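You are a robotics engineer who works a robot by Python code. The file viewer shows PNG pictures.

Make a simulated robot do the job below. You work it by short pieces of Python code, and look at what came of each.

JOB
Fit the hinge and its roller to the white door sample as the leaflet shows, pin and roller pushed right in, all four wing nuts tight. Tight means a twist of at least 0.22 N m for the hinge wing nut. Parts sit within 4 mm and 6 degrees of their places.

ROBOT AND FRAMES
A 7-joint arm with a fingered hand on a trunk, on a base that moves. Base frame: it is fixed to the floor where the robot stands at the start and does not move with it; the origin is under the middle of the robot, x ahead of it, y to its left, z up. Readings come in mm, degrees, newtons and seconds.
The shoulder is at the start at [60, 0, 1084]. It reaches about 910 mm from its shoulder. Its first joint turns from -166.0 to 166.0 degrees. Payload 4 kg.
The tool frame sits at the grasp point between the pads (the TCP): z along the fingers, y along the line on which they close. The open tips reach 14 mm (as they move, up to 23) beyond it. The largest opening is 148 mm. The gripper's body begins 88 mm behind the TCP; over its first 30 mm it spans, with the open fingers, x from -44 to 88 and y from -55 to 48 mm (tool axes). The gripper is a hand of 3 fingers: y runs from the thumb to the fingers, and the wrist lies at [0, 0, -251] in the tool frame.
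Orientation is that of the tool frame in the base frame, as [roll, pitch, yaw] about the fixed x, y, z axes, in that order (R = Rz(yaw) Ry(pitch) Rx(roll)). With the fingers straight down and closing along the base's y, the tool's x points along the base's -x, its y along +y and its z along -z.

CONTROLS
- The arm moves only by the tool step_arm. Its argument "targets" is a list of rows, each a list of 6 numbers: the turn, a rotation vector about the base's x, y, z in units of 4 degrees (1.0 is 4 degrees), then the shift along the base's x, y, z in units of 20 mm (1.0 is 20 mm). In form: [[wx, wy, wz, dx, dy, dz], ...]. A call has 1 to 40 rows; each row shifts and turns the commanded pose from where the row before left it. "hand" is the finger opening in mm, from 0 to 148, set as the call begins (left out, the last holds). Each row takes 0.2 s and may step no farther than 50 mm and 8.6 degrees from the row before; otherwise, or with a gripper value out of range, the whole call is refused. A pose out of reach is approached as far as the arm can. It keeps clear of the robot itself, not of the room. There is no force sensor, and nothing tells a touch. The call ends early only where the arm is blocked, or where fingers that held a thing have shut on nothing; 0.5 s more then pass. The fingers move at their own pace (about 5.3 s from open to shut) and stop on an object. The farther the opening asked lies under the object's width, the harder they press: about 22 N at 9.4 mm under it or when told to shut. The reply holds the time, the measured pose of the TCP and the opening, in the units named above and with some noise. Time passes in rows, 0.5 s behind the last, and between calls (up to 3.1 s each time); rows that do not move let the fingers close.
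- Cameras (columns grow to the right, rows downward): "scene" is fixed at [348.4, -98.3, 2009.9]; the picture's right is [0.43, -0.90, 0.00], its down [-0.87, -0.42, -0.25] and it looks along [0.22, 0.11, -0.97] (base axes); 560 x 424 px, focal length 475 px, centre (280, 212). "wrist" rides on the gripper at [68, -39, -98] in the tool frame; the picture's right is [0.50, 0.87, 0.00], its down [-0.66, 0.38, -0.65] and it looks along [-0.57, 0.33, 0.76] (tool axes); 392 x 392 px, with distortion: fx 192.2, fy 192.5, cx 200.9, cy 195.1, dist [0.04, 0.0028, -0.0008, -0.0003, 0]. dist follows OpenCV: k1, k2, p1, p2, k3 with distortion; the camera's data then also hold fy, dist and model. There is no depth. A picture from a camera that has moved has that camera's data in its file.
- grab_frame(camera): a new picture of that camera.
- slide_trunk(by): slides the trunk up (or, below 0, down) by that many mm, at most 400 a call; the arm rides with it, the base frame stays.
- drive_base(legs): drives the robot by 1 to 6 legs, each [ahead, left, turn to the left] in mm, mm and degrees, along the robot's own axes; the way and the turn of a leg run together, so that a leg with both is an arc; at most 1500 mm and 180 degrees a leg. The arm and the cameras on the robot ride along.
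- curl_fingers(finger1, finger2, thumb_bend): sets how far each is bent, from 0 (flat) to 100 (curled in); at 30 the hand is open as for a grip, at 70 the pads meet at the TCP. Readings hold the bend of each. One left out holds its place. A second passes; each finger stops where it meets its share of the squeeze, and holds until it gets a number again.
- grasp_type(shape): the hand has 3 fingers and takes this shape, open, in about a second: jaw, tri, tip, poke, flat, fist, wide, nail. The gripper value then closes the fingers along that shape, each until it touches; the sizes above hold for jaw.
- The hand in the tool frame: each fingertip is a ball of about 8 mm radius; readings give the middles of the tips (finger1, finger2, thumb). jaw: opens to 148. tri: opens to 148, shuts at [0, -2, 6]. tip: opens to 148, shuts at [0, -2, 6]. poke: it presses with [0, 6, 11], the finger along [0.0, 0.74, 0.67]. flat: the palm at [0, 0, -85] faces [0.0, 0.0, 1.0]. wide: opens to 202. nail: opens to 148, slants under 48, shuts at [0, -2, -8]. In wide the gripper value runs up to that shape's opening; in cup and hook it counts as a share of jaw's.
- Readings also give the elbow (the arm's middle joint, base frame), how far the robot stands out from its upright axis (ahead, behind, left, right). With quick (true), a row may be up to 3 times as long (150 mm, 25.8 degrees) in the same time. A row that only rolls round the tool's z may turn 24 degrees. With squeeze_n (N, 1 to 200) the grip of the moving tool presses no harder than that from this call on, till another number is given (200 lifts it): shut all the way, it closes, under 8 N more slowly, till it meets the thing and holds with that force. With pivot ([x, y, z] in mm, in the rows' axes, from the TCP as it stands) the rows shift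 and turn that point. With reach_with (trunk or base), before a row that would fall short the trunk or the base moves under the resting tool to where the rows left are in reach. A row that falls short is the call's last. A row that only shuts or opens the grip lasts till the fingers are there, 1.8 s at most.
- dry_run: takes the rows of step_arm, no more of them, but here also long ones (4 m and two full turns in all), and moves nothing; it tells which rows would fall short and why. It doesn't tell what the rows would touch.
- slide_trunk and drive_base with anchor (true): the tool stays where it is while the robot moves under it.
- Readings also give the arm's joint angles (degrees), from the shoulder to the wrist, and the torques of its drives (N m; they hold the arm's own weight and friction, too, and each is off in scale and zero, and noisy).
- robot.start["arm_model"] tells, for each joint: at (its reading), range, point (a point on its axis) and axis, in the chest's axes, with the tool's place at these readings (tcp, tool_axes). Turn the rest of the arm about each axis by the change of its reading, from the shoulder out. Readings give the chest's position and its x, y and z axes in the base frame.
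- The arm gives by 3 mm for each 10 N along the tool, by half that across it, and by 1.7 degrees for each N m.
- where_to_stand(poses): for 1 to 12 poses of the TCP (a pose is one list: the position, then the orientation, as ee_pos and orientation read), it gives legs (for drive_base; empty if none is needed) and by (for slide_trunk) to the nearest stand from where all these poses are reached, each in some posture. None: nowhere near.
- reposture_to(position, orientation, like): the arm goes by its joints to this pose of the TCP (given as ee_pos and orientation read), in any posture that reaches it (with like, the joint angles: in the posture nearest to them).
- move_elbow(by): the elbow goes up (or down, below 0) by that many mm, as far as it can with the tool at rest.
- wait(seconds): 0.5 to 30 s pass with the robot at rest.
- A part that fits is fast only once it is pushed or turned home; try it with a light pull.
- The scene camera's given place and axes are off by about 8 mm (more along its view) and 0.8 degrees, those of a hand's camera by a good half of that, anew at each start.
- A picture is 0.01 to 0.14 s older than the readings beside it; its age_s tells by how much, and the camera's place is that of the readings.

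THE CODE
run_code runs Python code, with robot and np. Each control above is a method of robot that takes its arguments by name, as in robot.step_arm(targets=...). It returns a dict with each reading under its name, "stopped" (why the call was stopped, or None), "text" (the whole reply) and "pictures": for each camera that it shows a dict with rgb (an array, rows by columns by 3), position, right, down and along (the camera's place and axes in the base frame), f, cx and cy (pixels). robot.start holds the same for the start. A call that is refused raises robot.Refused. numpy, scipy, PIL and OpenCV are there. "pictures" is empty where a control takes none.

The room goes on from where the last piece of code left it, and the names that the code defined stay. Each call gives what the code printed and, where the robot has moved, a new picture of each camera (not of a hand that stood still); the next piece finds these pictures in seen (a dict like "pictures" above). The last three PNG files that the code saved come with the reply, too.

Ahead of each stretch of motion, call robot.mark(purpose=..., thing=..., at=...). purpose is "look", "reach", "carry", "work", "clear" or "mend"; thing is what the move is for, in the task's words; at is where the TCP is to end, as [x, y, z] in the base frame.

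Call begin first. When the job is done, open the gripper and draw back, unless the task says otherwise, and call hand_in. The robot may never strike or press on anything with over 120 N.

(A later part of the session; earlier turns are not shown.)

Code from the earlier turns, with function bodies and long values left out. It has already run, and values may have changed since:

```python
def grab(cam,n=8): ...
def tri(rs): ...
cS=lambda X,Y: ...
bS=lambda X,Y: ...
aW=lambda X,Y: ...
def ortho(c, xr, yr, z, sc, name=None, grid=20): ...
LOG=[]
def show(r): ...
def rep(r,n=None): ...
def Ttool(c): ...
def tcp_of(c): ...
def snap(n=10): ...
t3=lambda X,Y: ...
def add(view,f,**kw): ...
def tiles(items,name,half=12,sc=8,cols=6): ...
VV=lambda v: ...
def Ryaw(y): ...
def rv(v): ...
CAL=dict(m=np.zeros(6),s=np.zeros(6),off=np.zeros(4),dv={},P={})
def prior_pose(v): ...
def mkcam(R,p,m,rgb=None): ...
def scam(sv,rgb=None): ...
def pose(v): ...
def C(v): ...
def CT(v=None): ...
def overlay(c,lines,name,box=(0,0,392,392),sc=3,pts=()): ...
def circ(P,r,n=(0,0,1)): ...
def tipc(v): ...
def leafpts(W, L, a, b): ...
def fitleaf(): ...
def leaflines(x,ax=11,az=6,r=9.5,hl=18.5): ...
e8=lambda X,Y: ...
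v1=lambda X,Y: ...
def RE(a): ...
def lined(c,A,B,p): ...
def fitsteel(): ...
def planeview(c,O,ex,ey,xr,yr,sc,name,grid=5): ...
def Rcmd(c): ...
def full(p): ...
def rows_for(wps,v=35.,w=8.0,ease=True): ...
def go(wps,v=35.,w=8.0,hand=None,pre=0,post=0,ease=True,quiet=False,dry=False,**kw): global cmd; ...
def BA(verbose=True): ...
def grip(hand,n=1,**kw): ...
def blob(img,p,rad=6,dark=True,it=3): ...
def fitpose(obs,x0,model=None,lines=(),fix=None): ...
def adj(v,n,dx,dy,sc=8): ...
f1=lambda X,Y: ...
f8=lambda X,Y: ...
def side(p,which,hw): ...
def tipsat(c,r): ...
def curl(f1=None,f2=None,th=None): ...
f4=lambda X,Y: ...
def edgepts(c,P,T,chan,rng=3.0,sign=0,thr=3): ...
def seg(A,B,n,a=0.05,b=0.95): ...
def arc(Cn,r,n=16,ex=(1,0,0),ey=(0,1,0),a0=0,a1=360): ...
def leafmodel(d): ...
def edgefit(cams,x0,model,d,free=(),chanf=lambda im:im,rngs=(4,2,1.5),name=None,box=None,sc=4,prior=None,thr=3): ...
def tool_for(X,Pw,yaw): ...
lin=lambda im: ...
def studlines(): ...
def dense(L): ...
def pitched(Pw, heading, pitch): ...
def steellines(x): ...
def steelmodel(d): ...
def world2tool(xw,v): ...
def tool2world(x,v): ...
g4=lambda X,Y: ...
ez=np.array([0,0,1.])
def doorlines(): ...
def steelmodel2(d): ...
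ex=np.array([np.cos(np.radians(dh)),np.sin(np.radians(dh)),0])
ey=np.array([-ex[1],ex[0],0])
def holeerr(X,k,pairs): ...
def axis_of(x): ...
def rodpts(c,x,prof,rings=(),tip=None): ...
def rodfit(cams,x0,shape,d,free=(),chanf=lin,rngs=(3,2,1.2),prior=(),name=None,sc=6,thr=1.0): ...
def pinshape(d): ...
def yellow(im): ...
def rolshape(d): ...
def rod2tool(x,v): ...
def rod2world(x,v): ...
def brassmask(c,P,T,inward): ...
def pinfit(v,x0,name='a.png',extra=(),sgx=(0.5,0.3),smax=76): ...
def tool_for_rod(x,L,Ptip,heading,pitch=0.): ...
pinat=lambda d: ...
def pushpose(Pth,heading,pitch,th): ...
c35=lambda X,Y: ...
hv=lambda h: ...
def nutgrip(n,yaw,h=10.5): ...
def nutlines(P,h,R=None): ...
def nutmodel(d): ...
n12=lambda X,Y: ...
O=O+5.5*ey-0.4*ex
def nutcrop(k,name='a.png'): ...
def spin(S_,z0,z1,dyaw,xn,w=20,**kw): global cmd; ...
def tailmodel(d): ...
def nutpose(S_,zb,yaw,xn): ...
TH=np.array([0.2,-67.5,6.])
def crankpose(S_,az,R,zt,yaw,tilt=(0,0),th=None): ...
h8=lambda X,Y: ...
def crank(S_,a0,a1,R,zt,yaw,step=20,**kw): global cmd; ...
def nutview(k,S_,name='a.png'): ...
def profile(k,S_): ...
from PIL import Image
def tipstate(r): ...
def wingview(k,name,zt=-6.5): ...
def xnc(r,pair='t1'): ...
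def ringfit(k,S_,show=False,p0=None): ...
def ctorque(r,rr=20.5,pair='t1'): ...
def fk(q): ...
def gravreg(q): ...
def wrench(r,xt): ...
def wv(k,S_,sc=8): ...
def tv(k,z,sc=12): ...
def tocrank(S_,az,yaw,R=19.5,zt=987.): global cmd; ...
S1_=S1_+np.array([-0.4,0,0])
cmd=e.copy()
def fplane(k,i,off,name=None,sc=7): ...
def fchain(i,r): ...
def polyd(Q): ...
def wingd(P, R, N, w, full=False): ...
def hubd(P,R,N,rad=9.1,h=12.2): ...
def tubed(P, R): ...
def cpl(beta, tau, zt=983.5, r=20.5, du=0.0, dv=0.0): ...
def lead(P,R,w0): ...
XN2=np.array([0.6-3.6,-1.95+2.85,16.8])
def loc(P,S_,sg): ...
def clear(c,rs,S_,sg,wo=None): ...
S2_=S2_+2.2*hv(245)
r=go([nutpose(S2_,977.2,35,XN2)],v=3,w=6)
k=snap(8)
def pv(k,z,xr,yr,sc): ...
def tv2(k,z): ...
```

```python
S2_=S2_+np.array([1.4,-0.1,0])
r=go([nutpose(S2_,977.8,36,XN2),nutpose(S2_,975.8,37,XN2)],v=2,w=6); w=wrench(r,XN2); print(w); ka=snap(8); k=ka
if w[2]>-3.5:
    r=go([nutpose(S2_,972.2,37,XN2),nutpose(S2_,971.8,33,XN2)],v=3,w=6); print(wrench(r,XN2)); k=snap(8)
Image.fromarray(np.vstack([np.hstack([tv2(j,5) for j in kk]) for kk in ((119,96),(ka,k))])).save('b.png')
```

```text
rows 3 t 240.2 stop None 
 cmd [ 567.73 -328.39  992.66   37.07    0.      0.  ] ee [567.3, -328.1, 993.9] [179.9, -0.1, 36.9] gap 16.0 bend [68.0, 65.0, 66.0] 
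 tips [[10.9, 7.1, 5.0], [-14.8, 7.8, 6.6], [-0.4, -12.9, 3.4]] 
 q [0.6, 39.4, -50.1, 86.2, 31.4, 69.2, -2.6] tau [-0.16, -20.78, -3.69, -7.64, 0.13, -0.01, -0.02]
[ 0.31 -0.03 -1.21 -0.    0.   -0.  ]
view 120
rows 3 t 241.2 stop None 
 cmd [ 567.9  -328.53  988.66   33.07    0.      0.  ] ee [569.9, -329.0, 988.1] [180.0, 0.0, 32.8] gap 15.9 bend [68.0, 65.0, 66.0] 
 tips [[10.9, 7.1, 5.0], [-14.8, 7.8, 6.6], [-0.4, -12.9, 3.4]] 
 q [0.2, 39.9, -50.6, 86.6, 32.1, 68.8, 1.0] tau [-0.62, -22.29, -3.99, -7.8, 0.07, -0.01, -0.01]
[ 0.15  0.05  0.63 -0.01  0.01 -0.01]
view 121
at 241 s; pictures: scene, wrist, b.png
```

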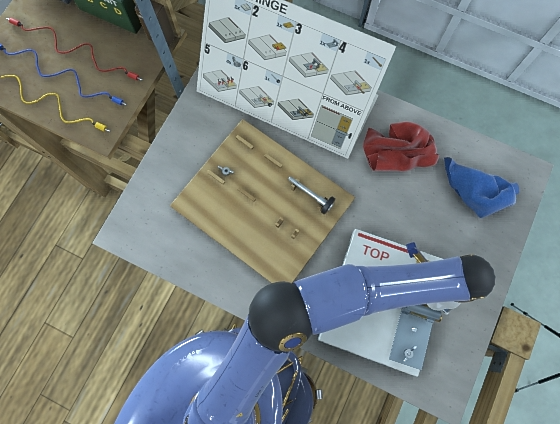

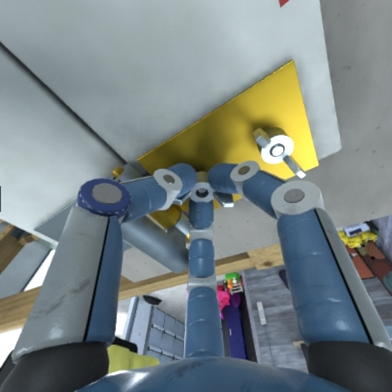

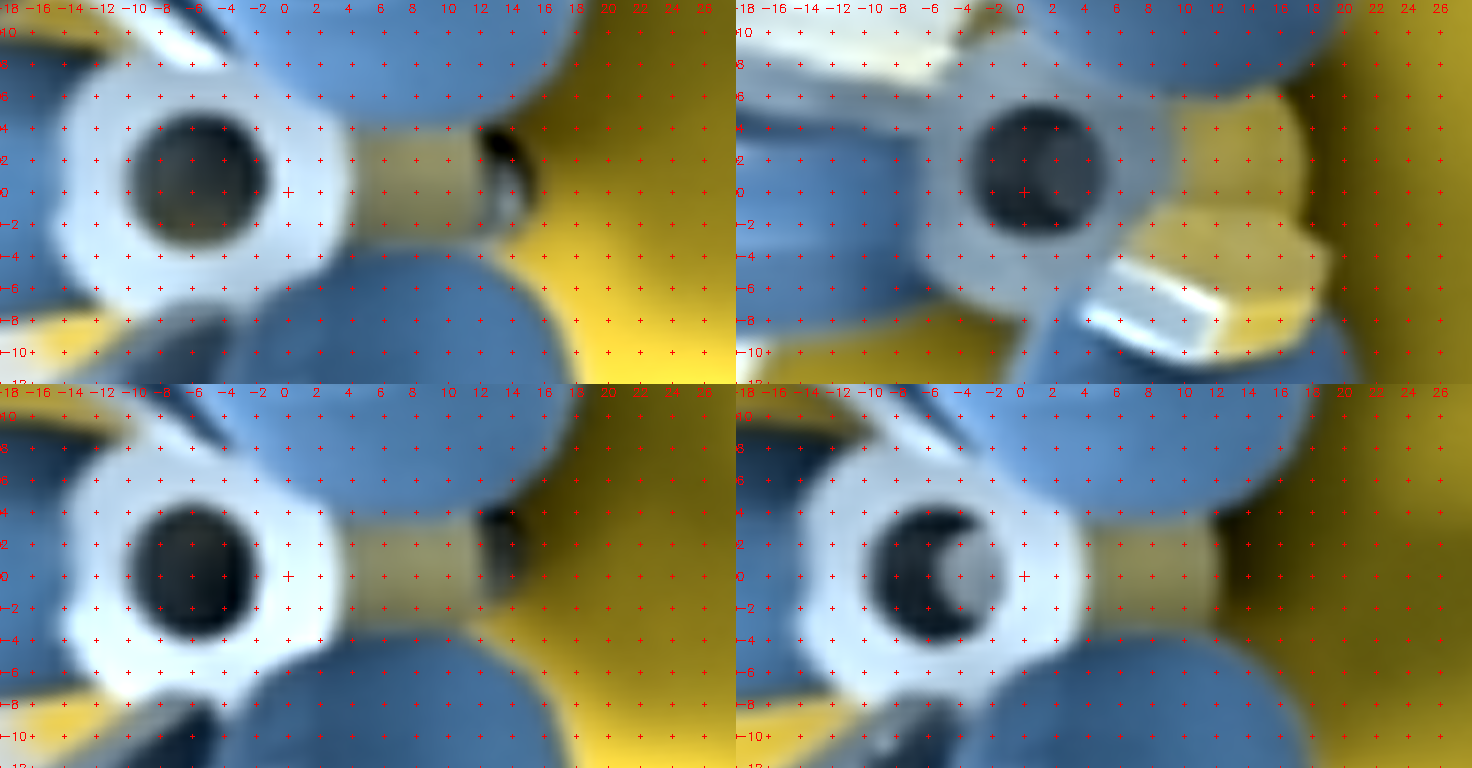

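```python
S2_=np.array([566.4,-332.0,967.])
for yw in (12,18,22,26):
    p=crankpose(S2_,118,18.5,986.5,yw); o=[]
    for lag in (-.12,0,.15):
        o.append(np.min([clear(cmd+(p-cmd)*u,[15+53*np.clip(u+lag,0,1)]*3,S2_,-1) for u in np.linspace(0,1,21)],0)[:,[0,2]].ravel())
    print(yw,np.array(o).tolist())
    print('  crank',np.min([clear(crankpose(S2_,a,18.5,986.5,yw),[68]*3,S2_,-1) for a in range(0,360,10)],0).tolist())
```

```text
12 [[39.1, 12.6, 1.3, 41.9, 7.1, 40.7], [39.3, 8.5, -0.2, 41.9, 6.8, 41.0], [47.2, 3.0, -1.5, 47.4, 5.3, 43.2]]
  crank [[84.7, 166.2, 49.7], [35.0, 91.8, 110.5], [2.6, 85.3, 17.2]]
18 [[39.3, 9.3, 3.6, 41.9, 7.1, 40.2], [39.3, 5.4, 2.4, 41.9, 7.1, 41.0], [47.2, 0.5, 1.0, 47.4, 5.6, 43.3]]
  crank [[90.1, 171.1, 44.3], [39.3, 102.0, 104.9], [2.5, 85.2, 17.2]]
22 [[39.3, 6.3, 4.2, 41.9, 7.1, 39.7], [39.3, 2.6, 3.3, 41.9, 7.1, 41.0], [47.2, -2.1, 1.6, 47.4, 5.8, 43.3]]
  crank [[92.5, 174.2, 40.8], [41.7, 108.7, 101.1], [2.4, 85.2, 17.3]]
26 [[39.3, 3.2, 4.2, 41.6, 7.1, 39.3], [39.3, -0.2, 3.9, 41.9, 7.1, 41.0], [47.2, -4.7, 2.0, 47.4, 5.9, 43.4]]
  crank [[95.0, 177.1, 37.4], [44.4, 115.1, 97.2], [2.4, 85.1, 17.3]]
at 241 s; pictures: none, as the robot has not moved
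```

```python
def opath(p,lift,n=18): return [cmd+(p-cmd)*u+np.r_[0,0,lift*np.sin(np.pi*u),0,0,0] for u in np.linspace(0,1,n+1)]
yw=13.; p=crankpose(S2_,114,19,986.5,yw); Q=opath(p,12)
o=[np.min([clear(q,[15+53*np.clip(u+lag,0,1)]*3,S2_,-1) for q,u in zip(Q,np.linspace(0,1,19))],0)[:,[0,2]].ravel() for lag in (-.12,0,.15)]
print(np.array(o))
def runQ(Q,**kw):
    global cmd
    D=np.diff(np.array(Q),axis=0)
    r=robot.step_arm(targets=[[0,0,float(q[3]/4),float(q[0]/20),float(q[1]/20),float(q[2]/20)] for q in D],**kw); cmd=np.array(Q[-1]); r['cmd']=cmd.copy(); LOG.append(r); rep(r,len(D))
    if r['stopped']: print(r['text']); raise RuntimeError('stopped')
    return r
if np.min(o)>2:
    robot.mark(purpose="work",thing="wing nut on the far inner stud",at=[float(x) for x in p[:3]])
    r=runQ([cmd,cmd]+Q,hand=120.,squeeze_n=22); k=snap(8); print(ringfit(k,S2_),wrench(r,TH)); nutview(k,S2_,'a.png')
```

```text
[[39.3 12.6  4.2 41.9  7.1 40.5]
 [39.3 10.8  2.8 41.9  7.1 41. ]
 [47.2  4.7  1.  47.4  5.9 42.2]]
at 241 s; pictures: none, as the robot has not moved
```

```python
yw=15.; p=crankpose(S2_,110,19,986.5,yw); Q=opath(p,12)
print(np.array([np.min([clear(q,[15+53*np.clip(u+lag,0,1)]*3,S2_,-1) for q,u in zip(Q,np.linspace(0,1,19))],0)[:,[0,2]].ravel() for lag in (-.12,0,.12)]))
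robot.mark(purpose="work",thing="wing nut on the far inner stud",at=[float(x) for x in p[:3]])
r=runQ([cmd]+Q,hand=120.,squeeze_n=22); k=snap(8); print(ringfit(k,S2_),wrench(r,TH)); nutview(k,S2_,'a.png')
tube=[np.array([O+ex*(-0.7+9.3*np.cos(a))+ey*y+ez*(39.8+9.3*np.sin(a)) for a in np.linspace(0,2*np.pi,25)]) for y in (-33.5,35.3)]
overlay(C(k),tube,'b.png',(0,0,392,392),3);
```

```text
[[39.3 12.6  4.2 41.9  7.1 40.2]
 [39.3  9.5  3.7 41.9  7.1 40.9]
 [45.6  5.2  2.1 46.3  6.  40.9]]
rows 19 t 248.1 stop None 
 cmd [ 576.87 -379.45  992.56   15.07    0.      0.  ] ee [578.6, -369.4, 994.8] [-179.5, 0.0, 15.2] gap 124.7 bend [37.0, 37.0, 36.0] 
 tips [[58.8, 33.7, 5.9], [-58.8, 34.0, 6.4], [-0.1, -76.8, 3.1]] 
 q [7.2, 46.1, -51.7, 75.9, 36.1, 75.3, 15.4] tau [11.81, -20.68, -10.47, -10.24, -2.49, -4.2, -0.12]
view 122
(np.float64(0.3310258757316104), array([ 2.35, -0.61,  2.09,  4.29,  3.11,  0.65]), array([81.7 , 68.33, 55.47])) [ -0.3  -19.59  -1.69   0.05   0.02  -0.26]
slope [-0.64 -0.06]
at 248 s; pictures: scene, wrist, a.png, b.png
```

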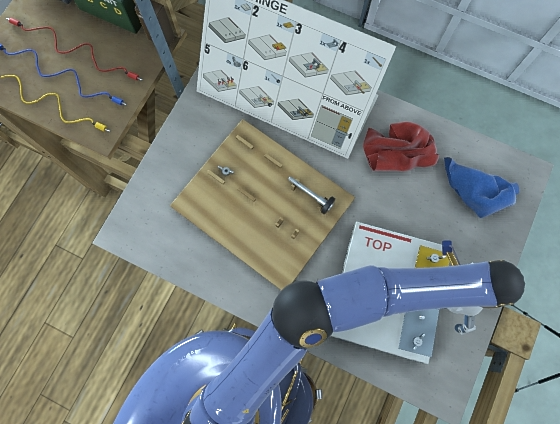

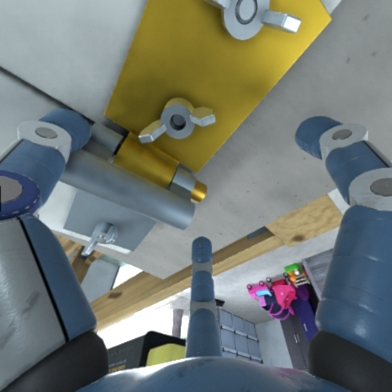

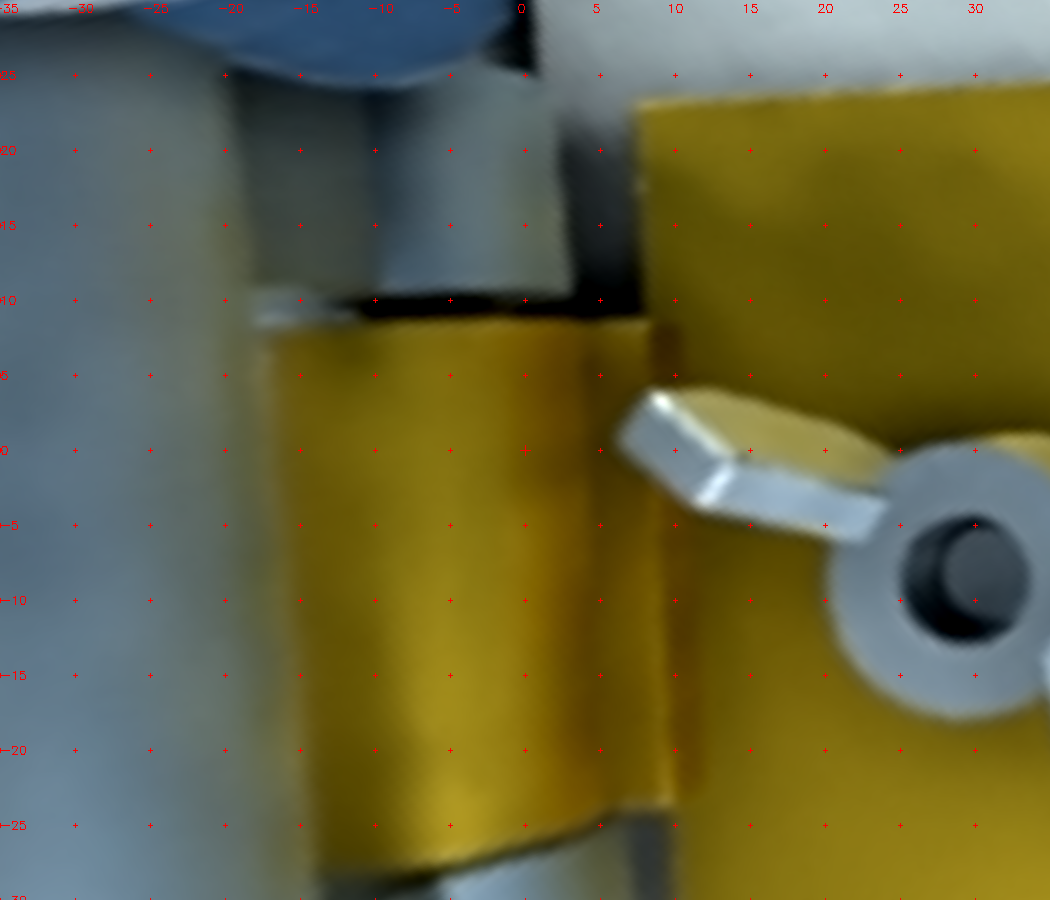

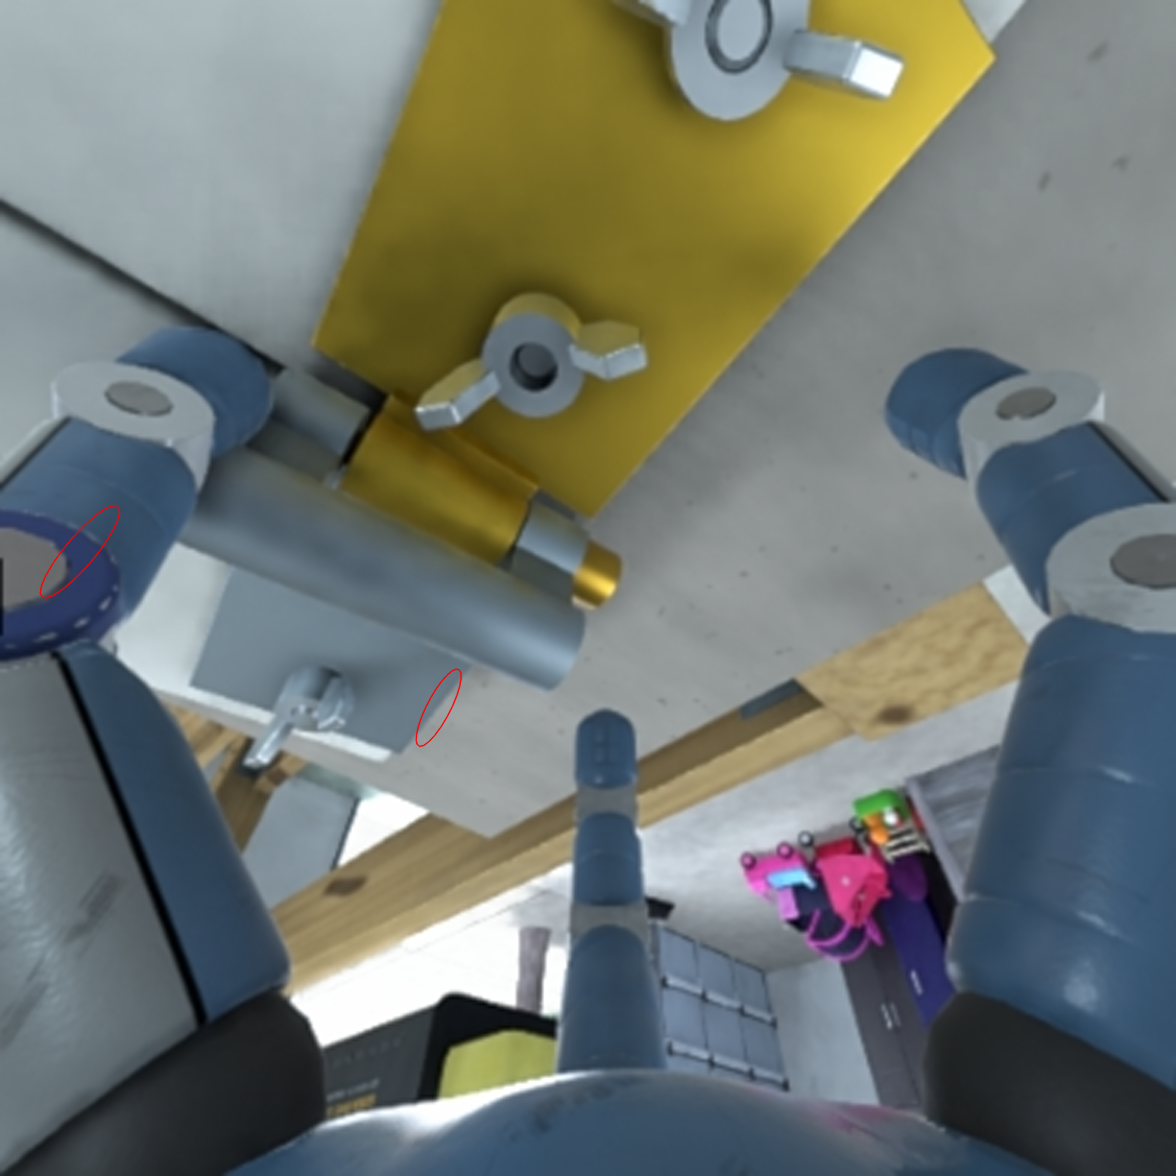

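```python
a=cmd.copy(); a[1]+=23; a[0]+=2
robot.mark(purpose="mend",thing="white door sample",at=[float(x) for x in a[:3]])
r=go([a],v=8); print(wrench(r,TH)); k=snap(10)
s5=grab('scene',10); planeview(scam(CAL['s'],s5['rgb']),O,ex,ey,(-150,330),(-150,200),2.5,'a.png',20)
planeview(C(k),S2_+ez*4.2,ex,ey,(-90,120),(-50,50),6,'b.png',10)
planeview(C(k),S2_+ez*20.5,ex,ey,(-10,100),(-35,35),11,'c.png',5)
```

```text
rows 4 t 249.4 stop None 
 cmd [ 578.87 -356.45  992.56   15.07    0.      0.  ] ee [581.2, -356.2, 992.2] [180.0, 0.1, 14.8] gap 116.2 bend [37.0, 37.0, 41.0] 
 tips [[58.8, 33.7, 5.9], [-58.8, 34.0, 6.4], [0.2, -63.4, 7.0]] 
 q [3.2, 45.2, -53.6, 79.0, 36.4, 73.8, 16.6] tau [0.01, -22.0, -4.32, -7.68, 0.17, 0.07, -0.04]
[ 0.22  0.32 -0.47  0.01  0.01  0.04]
view 123
at 249 s; pictures: scene, wrist, a.png, b.png, c.png
```

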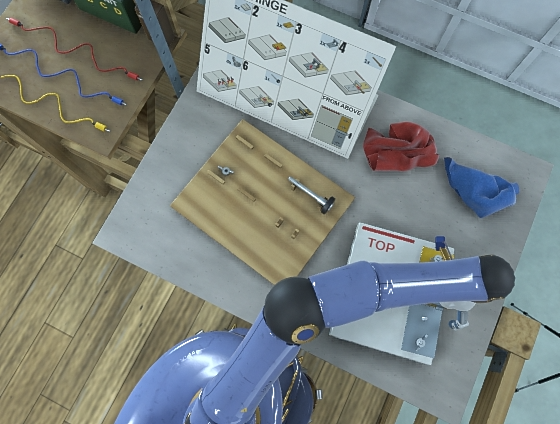

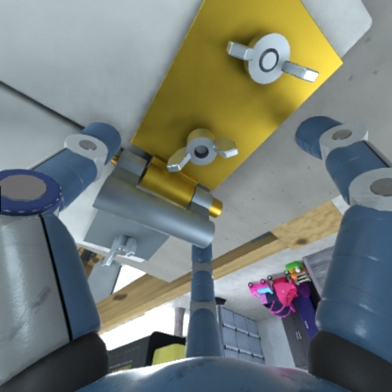

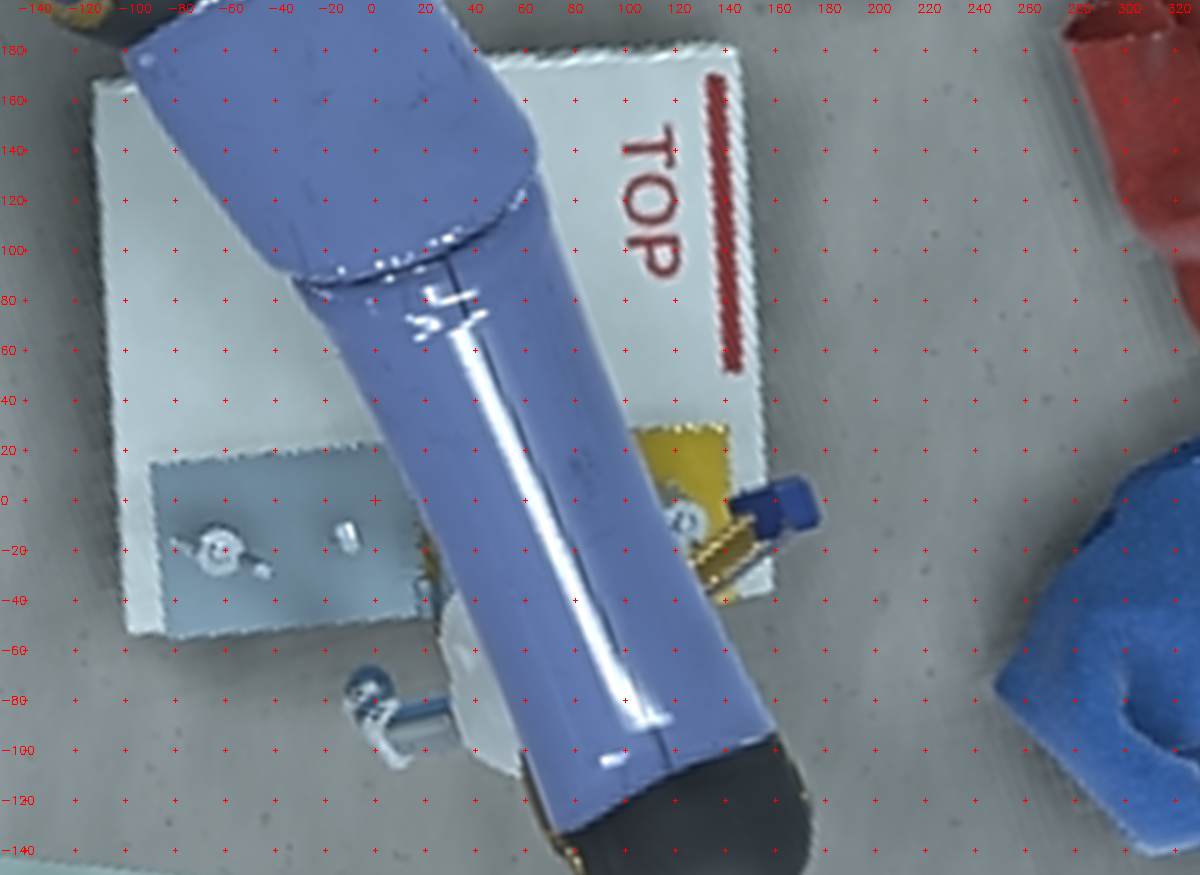

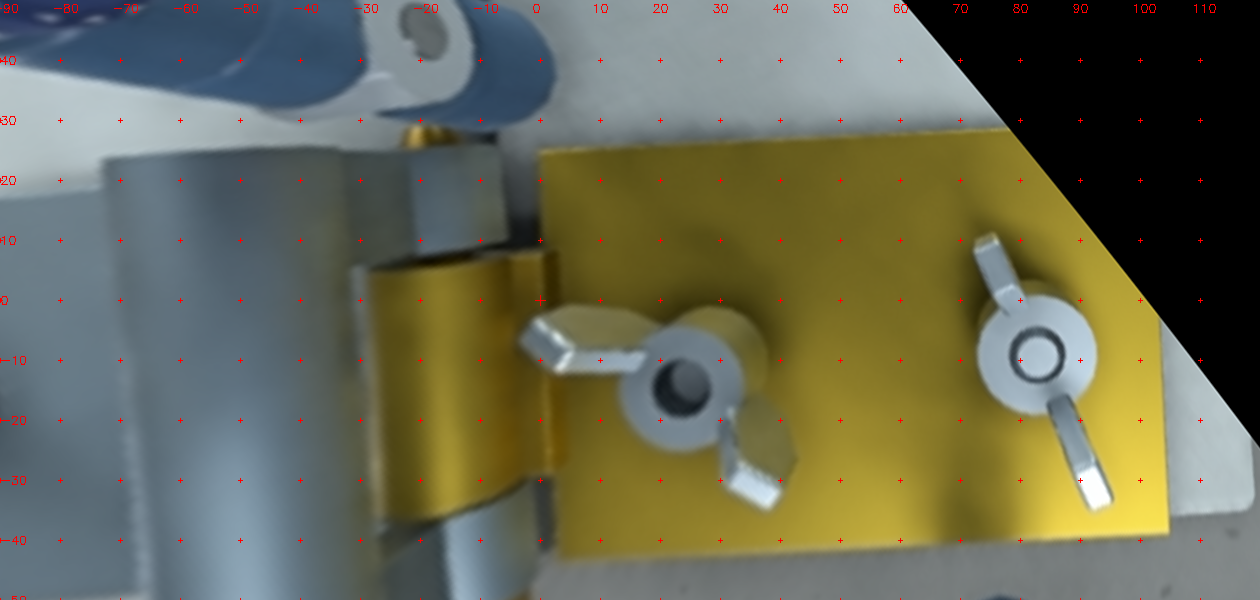

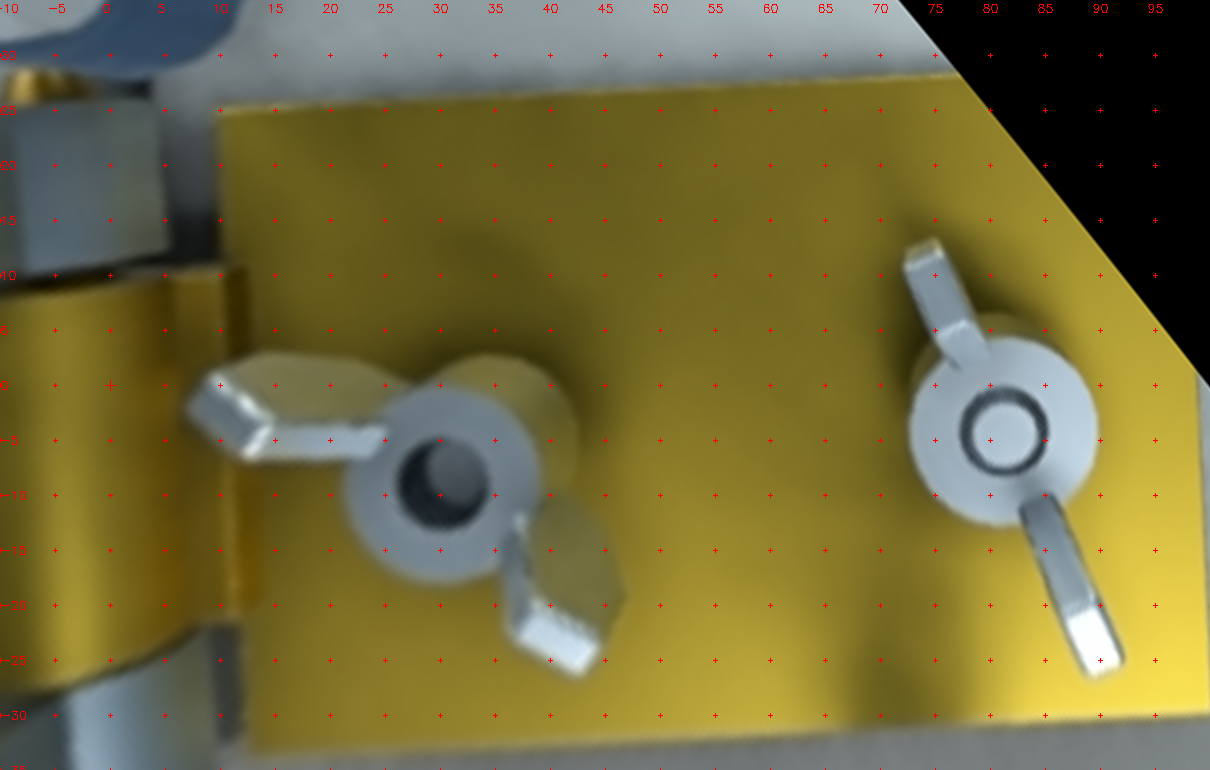

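```python
S2_=S2_+30.3*ex-8.9*ey
dh=8.8; ex=hv(dh); ey=hv(dh+90)
O=S2_-39.3*ex; S1_=S2_+51.6*ex; S3_=O-39.3*ex; S4_=S3_-51.6*ex; print(O,S1_,S2_,S3_,S4_)
NUTS=[(np.r_[S4_[:2],971.2],dh-21),(np.r_[S1_[:2],971.2],dh-70)]
p=crankpose(S2_,105,19,986.5,13); m=crankpose(S2_,114,46,986.5,14)
print(np.min([clear(a_+(b_-a_)*u,[68]*3,S2_,-1) for a_,b_ in ((cmd,m),(m,p)) for u in np.linspace(0,1,11)],0))
robot.mark(purpose="work",thing="wing nut on the far inner stud",at=[float(x) for x in p[:3]])
r=go([m,p],v=12); k=snap(8); print(ringfit(k,S2_),wrench(r,TH)); nutview(k,S2_,'a.png')
tube=[np.array([O+ex*(-0.7+9.3*np.cos(a))+ey*y+ez*(39.8+9.3*np.sin(a)) for a in np.linspace(0,2*np.pi,25)]) for y in (-33.5,35.3)]
overlay(C(k),tube,'b.png',(0,0,392,392),3);
```

```text
[ 558.57 -343.99  967.  ] [ 648.4  -330.09  967.  ] [ 597.41 -337.98  967.  ] [ 519.73 -350.01  967.  ] [ 468.74 -357.9   967.  ]
[[ 63.7 144.2  19.9]
 [ 13.7  51.2 111.9]
 [ -0.   92.7  37.2]]
rows 5 t 250.9 stop None 
 cmd [ 607.17 -385.5   992.56   13.07    0.      0.  ] ee [607.9, -384.4, 993.5] [179.9, -0.2, 12.9] gap 119.9 bend [37.0, 37.0, 38.0] 
 tips [[58.8, 33.7, 5.9], [-58.8, 34.0, 6.4], [-0.5, -68.1, 5.8]] 
 q [10.1, 51.1, -51.3, 65.9, 38.3, 79.1, 20.3] tau [0.4, -24.78, -3.93, -7.49, 0.17, 0.01, 0.02]
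view 124
(np.float64(0.16952585788849697), array([-0.7 , -0.05,  4.32,  4.26,  3.02,  0.49]), array([114.69,  34.67,  50.6 ])) [ 0.23  0.17 -0.66  0.01  0.   -0.02]
slope [-0.64  0.02]
at 251 s; pictures: scene, wrist, a.png, b.png
```

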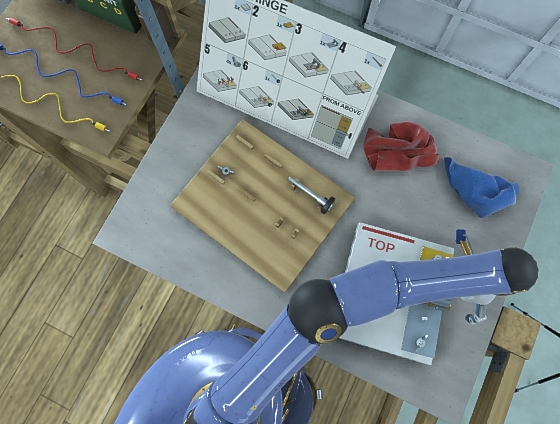

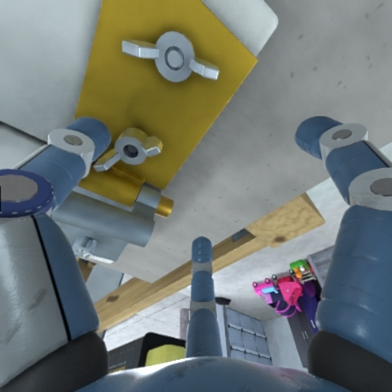

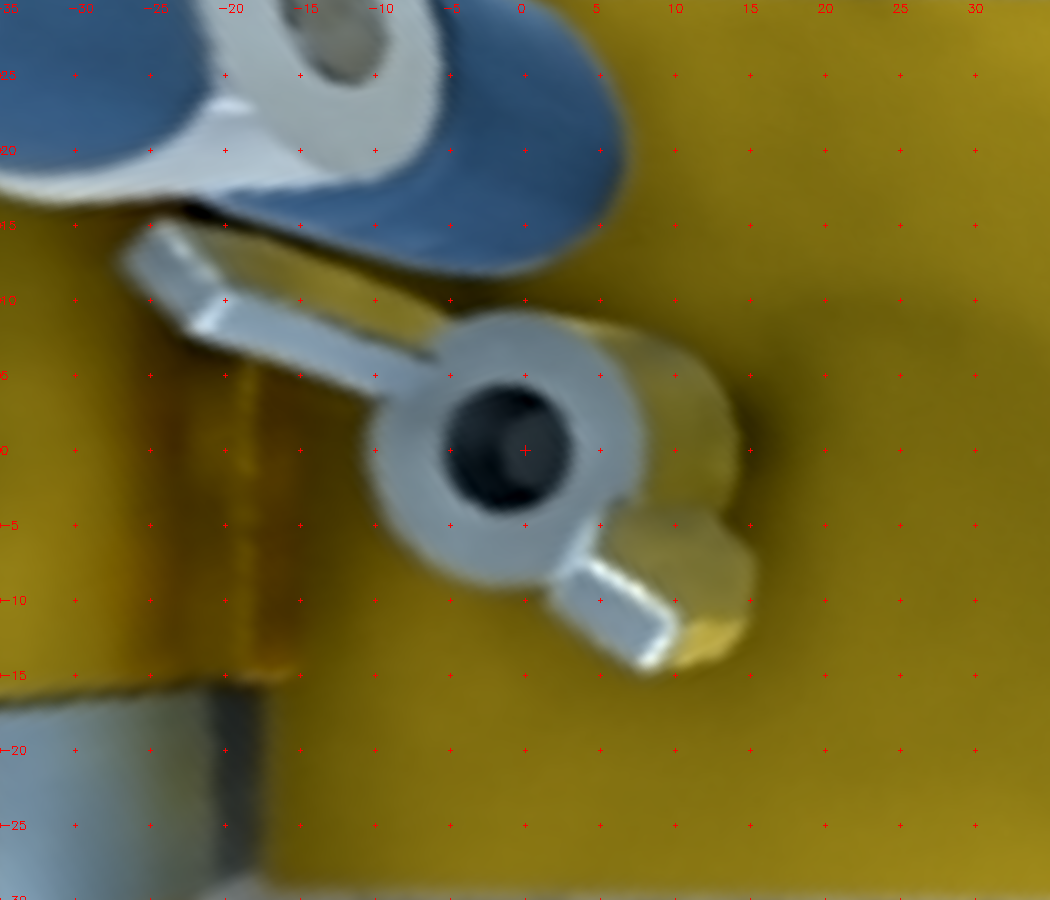

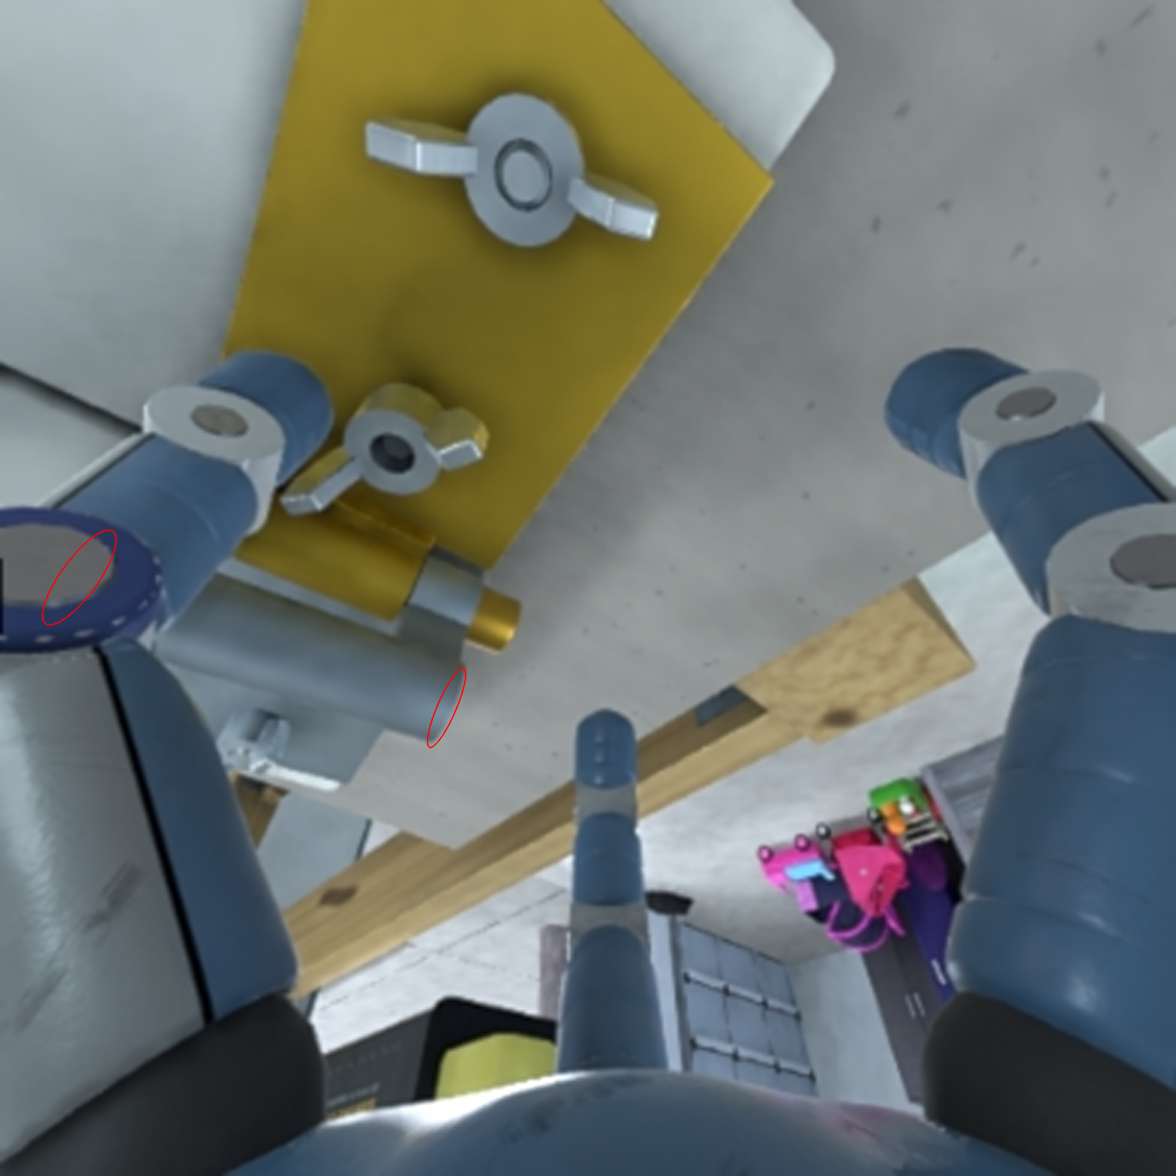

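```python
S2_=S2_+0.7*ex
crank(S2_,105,-855,18.7,986.3,13,step=24); k=snap(8); rf=ringfit(k,S2_); print(rf,wrench(LOG[-1],TH)); nutview(k,S2_,'a.png')
```

```text
rows 40 t 259.4 stop None 
 cmd [ 599.56 -416.97  992.36   13.07    0.      0.  ] ee [600.2, -418.1, 992.6] [179.8, -0.1, 12.9] gap 119.7 bend [37.0, 37.0, 38.0] 
 tips [[58.8, 33.7, 5.9], [-58.8, 34.0, 6.4], [0.0, -65.6, 5.6]] 
 q [15.1, 53.7, -51.2, 60.7, 39.5, 81.2, 18.6] tau [-1.5, -25.99, -3.55, -6.99, 0.11, 0.35, -0.06]
view 125
(np.float64(0.24393705935935248), array([-0.84,  0.62,  1.17,  4.21,  3.02,  0.58]), array([110.48,  32.49, 102.6 ])) [-0.42  1.54 -0.71 -0.02  0.02  0.04]
slope [-0.52  0.31]
at 260 s; pictures: scene, wrist, a.png
```

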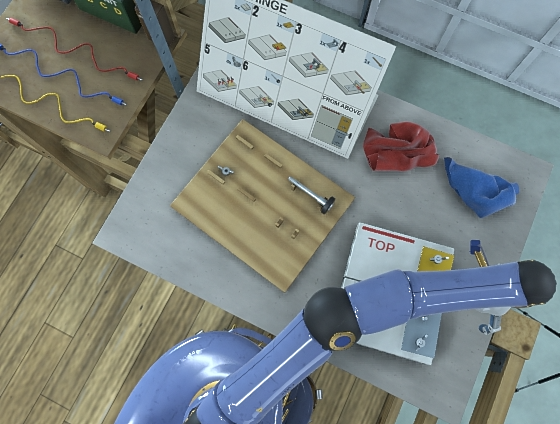

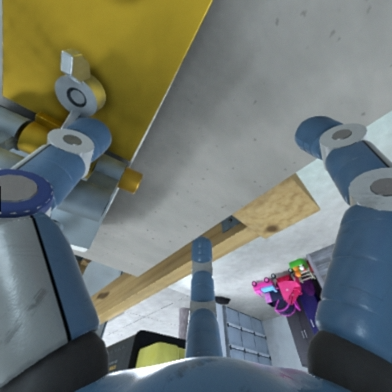

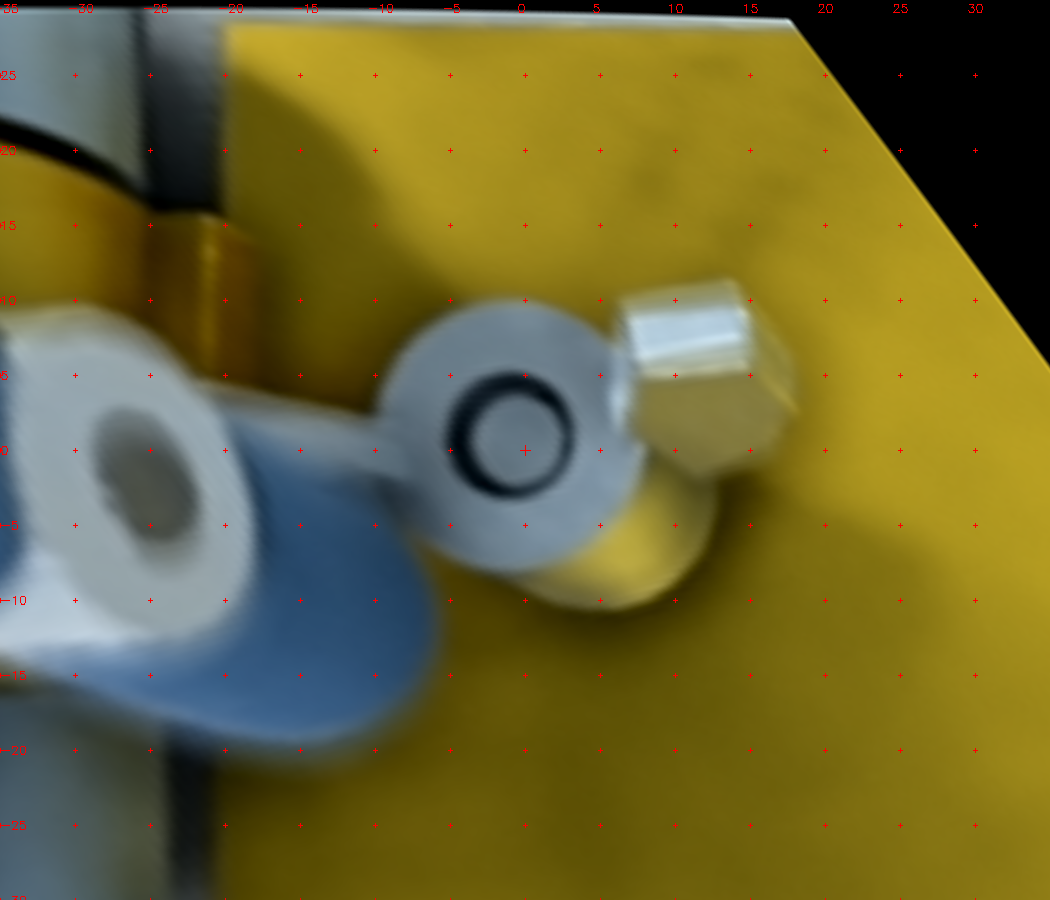

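```python
def ctq(r,S_):
    w=wrench(r,TH); c=r['cmd']+CAL['off']; a=(c[:3]+Rcmd(c)@TH-S_)[:2]; az=np.degrees(np.arctan2(a[1],a[0])); F=w[:2]@hv(az-28-90)[:2]
    return round(float(F),1),round(float(F*0.0165),3),w[:3]
az=-855; ks=[]
for a1 in (-1520,-1570,-1620):
    crank(S2_,az,a1,18.7,986.3,13,step=24); az=a1; ks.append(snap(8)); t=ctq(LOG[-1],S2_); print('>>>',az,ringfit(ks[-1],S2_)[1],t)
    if t[0]>3.5: break
Image.fromarray(np.hstack([wv(k,S2_,8) for k in ks[-3:]])).save('a.png')
```

```text
rows 28 t 266.1 stop None 
 cmd [ 616.03 -422.16  992.36   13.07    0.      0.  ] ee [621.5, -418.8, 991.0] [-179.9, -0.4, 12.2] gap 121.1 bend [37.0, 37.0, 38.0] 
 tips [[58.8, 33.7, 5.9], [-58.8, 34.0, 6.4], [0.0, -68.3, 5.1]] 
 q [17.5, 56.5, -49.6, 53.6, 40.1, 83.8, 22.2] tau [6.97, -26.59, -7.42, -4.2, -3.48, 0.08, -0.57]
view 126
>>> -1520 [-3.77  3.71 -6.87  4.76  3.15  0.88] (8.6, 0.143, array([-11.35,  -6.95,  -1.51]))
at 266 s; pictures: scene, wrist, a.png
```

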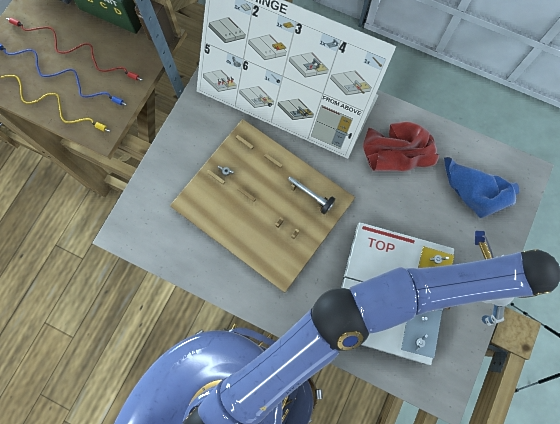

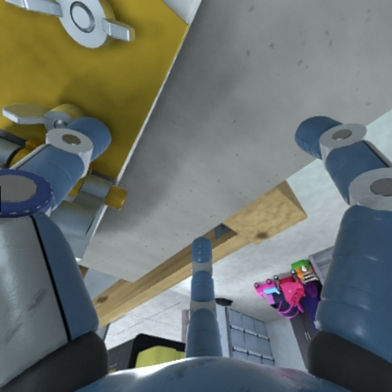

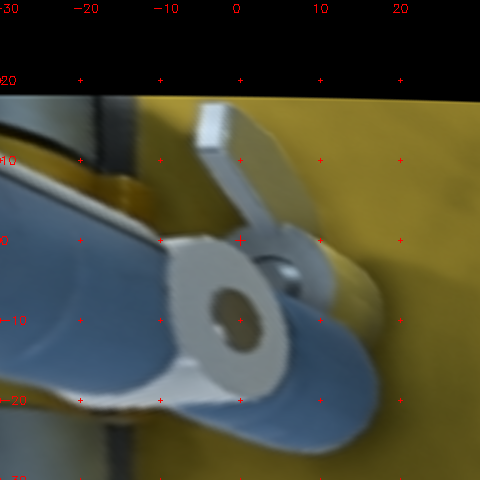

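```python
def cpose(S_,base,beta,tau=14,zt=984,du=3.,dv=0.,r=20.5,ywrap=0):
    h=base+beta; c=np.r_[0,0,0,h+150+ywrap,-tau*hv(h+90)[:2]]
    c[:3]=np.r_[S_[:2],zt]+du*hv(h)+dv*hv(h+90)-Rcmd(c)@xnc(r); return c-CAL['off']
B2=dh-180
for b in (46,30,15,0,-10):
    c=cpose(S2_,B2,b); print(b,c,clear(c,(20.5,68,20.5),S2_,-1).tolist(),(c[:3]+Rcmd(c)@[-58.8,34,6])[2])
a=crankpose(S2_,310,19.5,988,13); b=crankpose(S2_,312,20,1011,13)
r=go([a,b],v=10); k=snap(8); print(wrench(r,TH)); Image.fromarray(wv(k,S2_,12)).save('a.png')
curl(f1=63.4,th=63.4)
h=cpose(S2_,B2,46,zt=1009)
r=go([h],v=12,w=4); k=snap(8); Image.fromarray(wv(k,S2_,12)).save('b.png'); print(ringfit(k,S2_))
```

```text
46 [ 591.17 -347.32  992.36   24.87  -11.44    8.07] [[33.1, 114.9, 17.2], [12.9, 68.1, 104.2], [6.1, 90.3, 48.6]] 1002.9708626583839
30 [ 588.83 -345.13  992.36    8.87   -8.77   10.91] [[28.7, 110.7, 22.7], [10.4, 47.1, 107.4], [11.3, 94.2, 42.8]] 1002.9708626583839
15 [ 587.27 -342.57  992.36   -6.13   -5.65   12.81] [[24.2, 106.3, 30.7], [17.4, 31.8, 107.8], [15.1, 98.6, 36.0]] 1002.9708626583839
0 [ 586.43 -339.69  992.36  -21.13   -2.14   13.84] [[19.5, 101.6, 37.0], [19.9, 26.8, 107.5], [19.5, 103.3, 28.4]] 1002.9708626583839
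-10 [ 586.3  -337.69  992.36  -31.13    0.29   14.  ] [[16.6, 98.5, 40.7], [18.8, 32.3, 106.9], [22.6, 106.4, 23.3]] 1002.9708626583839
rows 4 t 267.3 stop None 
 cmd [ 626.16 -418.61 1017.06   13.07    0.      0.  ] ee [626.6, -418.4, 1017.7] [179.9, -0.2, 13.0] gap 120.4 bend [37.0, 37.0, 38.0] 
 tips [[58.8, 33.7, 5.9], [-58.8, 34.0, 6.4], [0.1, -67.4, 6.7]] 
 q [19.0, 56.5, -49.2, 47.5, 39.3, 88.2, 23.9] tau [0.55, -26.54, -3.21, -7.55, 0.13, 0.06, -0.01]
view 127
[-0.04  0.07 -0.3   0.01 -0.   -0.01]
rows None t 268.6 stop None 
 cmd [ 626.16 -418.61 1017.06   13.07    0.      0.  ] ee [626.5, -418.4, 1017.3] [179.9, -0.2, 13.0] gap 23.5 bend [61.0, 37.0, 64.0] 
 tips [[21.2, 11.9, 6.6], [-58.8, 34.0, 6.4], [-0.1, -21.2, 6.2]] 
 q [19.0, 56.5, -49.2, 47.5, 39.3, 88.2, 23.9] tau [-0.09, -27.3, -3.47, -7.41, 0.09, 0.01, -0.01]
rows 8 t 270.7 stop None 
 cmd [ 591.17 -347.32 1017.36   24.87  -11.44    8.07] ee [593.6, -348.3, 1017.0] [172.9, 12.1, 23.9] gap 21.2 bend [63.0, 37.0, 64.0] 
 tips [[17.9, 10.6, 6.5], [-58.8, 34.0, 6.4], [-0.1, -21.2, 6.2]] 
 q [-4.8, 47.6, -57.9, 74.1, 25.6, 75.3, 17.0] tau [0.29, -22.45, -4.33, -7.79, -0.23, 0.04, 0.01]
view 128
(np.float64(0.7224750340452244), array([-0.56, -4.64, -5.59,  4.29,  3.12,  0.6 ]), array([127.29, 115.71,  84.66]))
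at 271 s; pictures: scene, wrist, a.png, b.png
```

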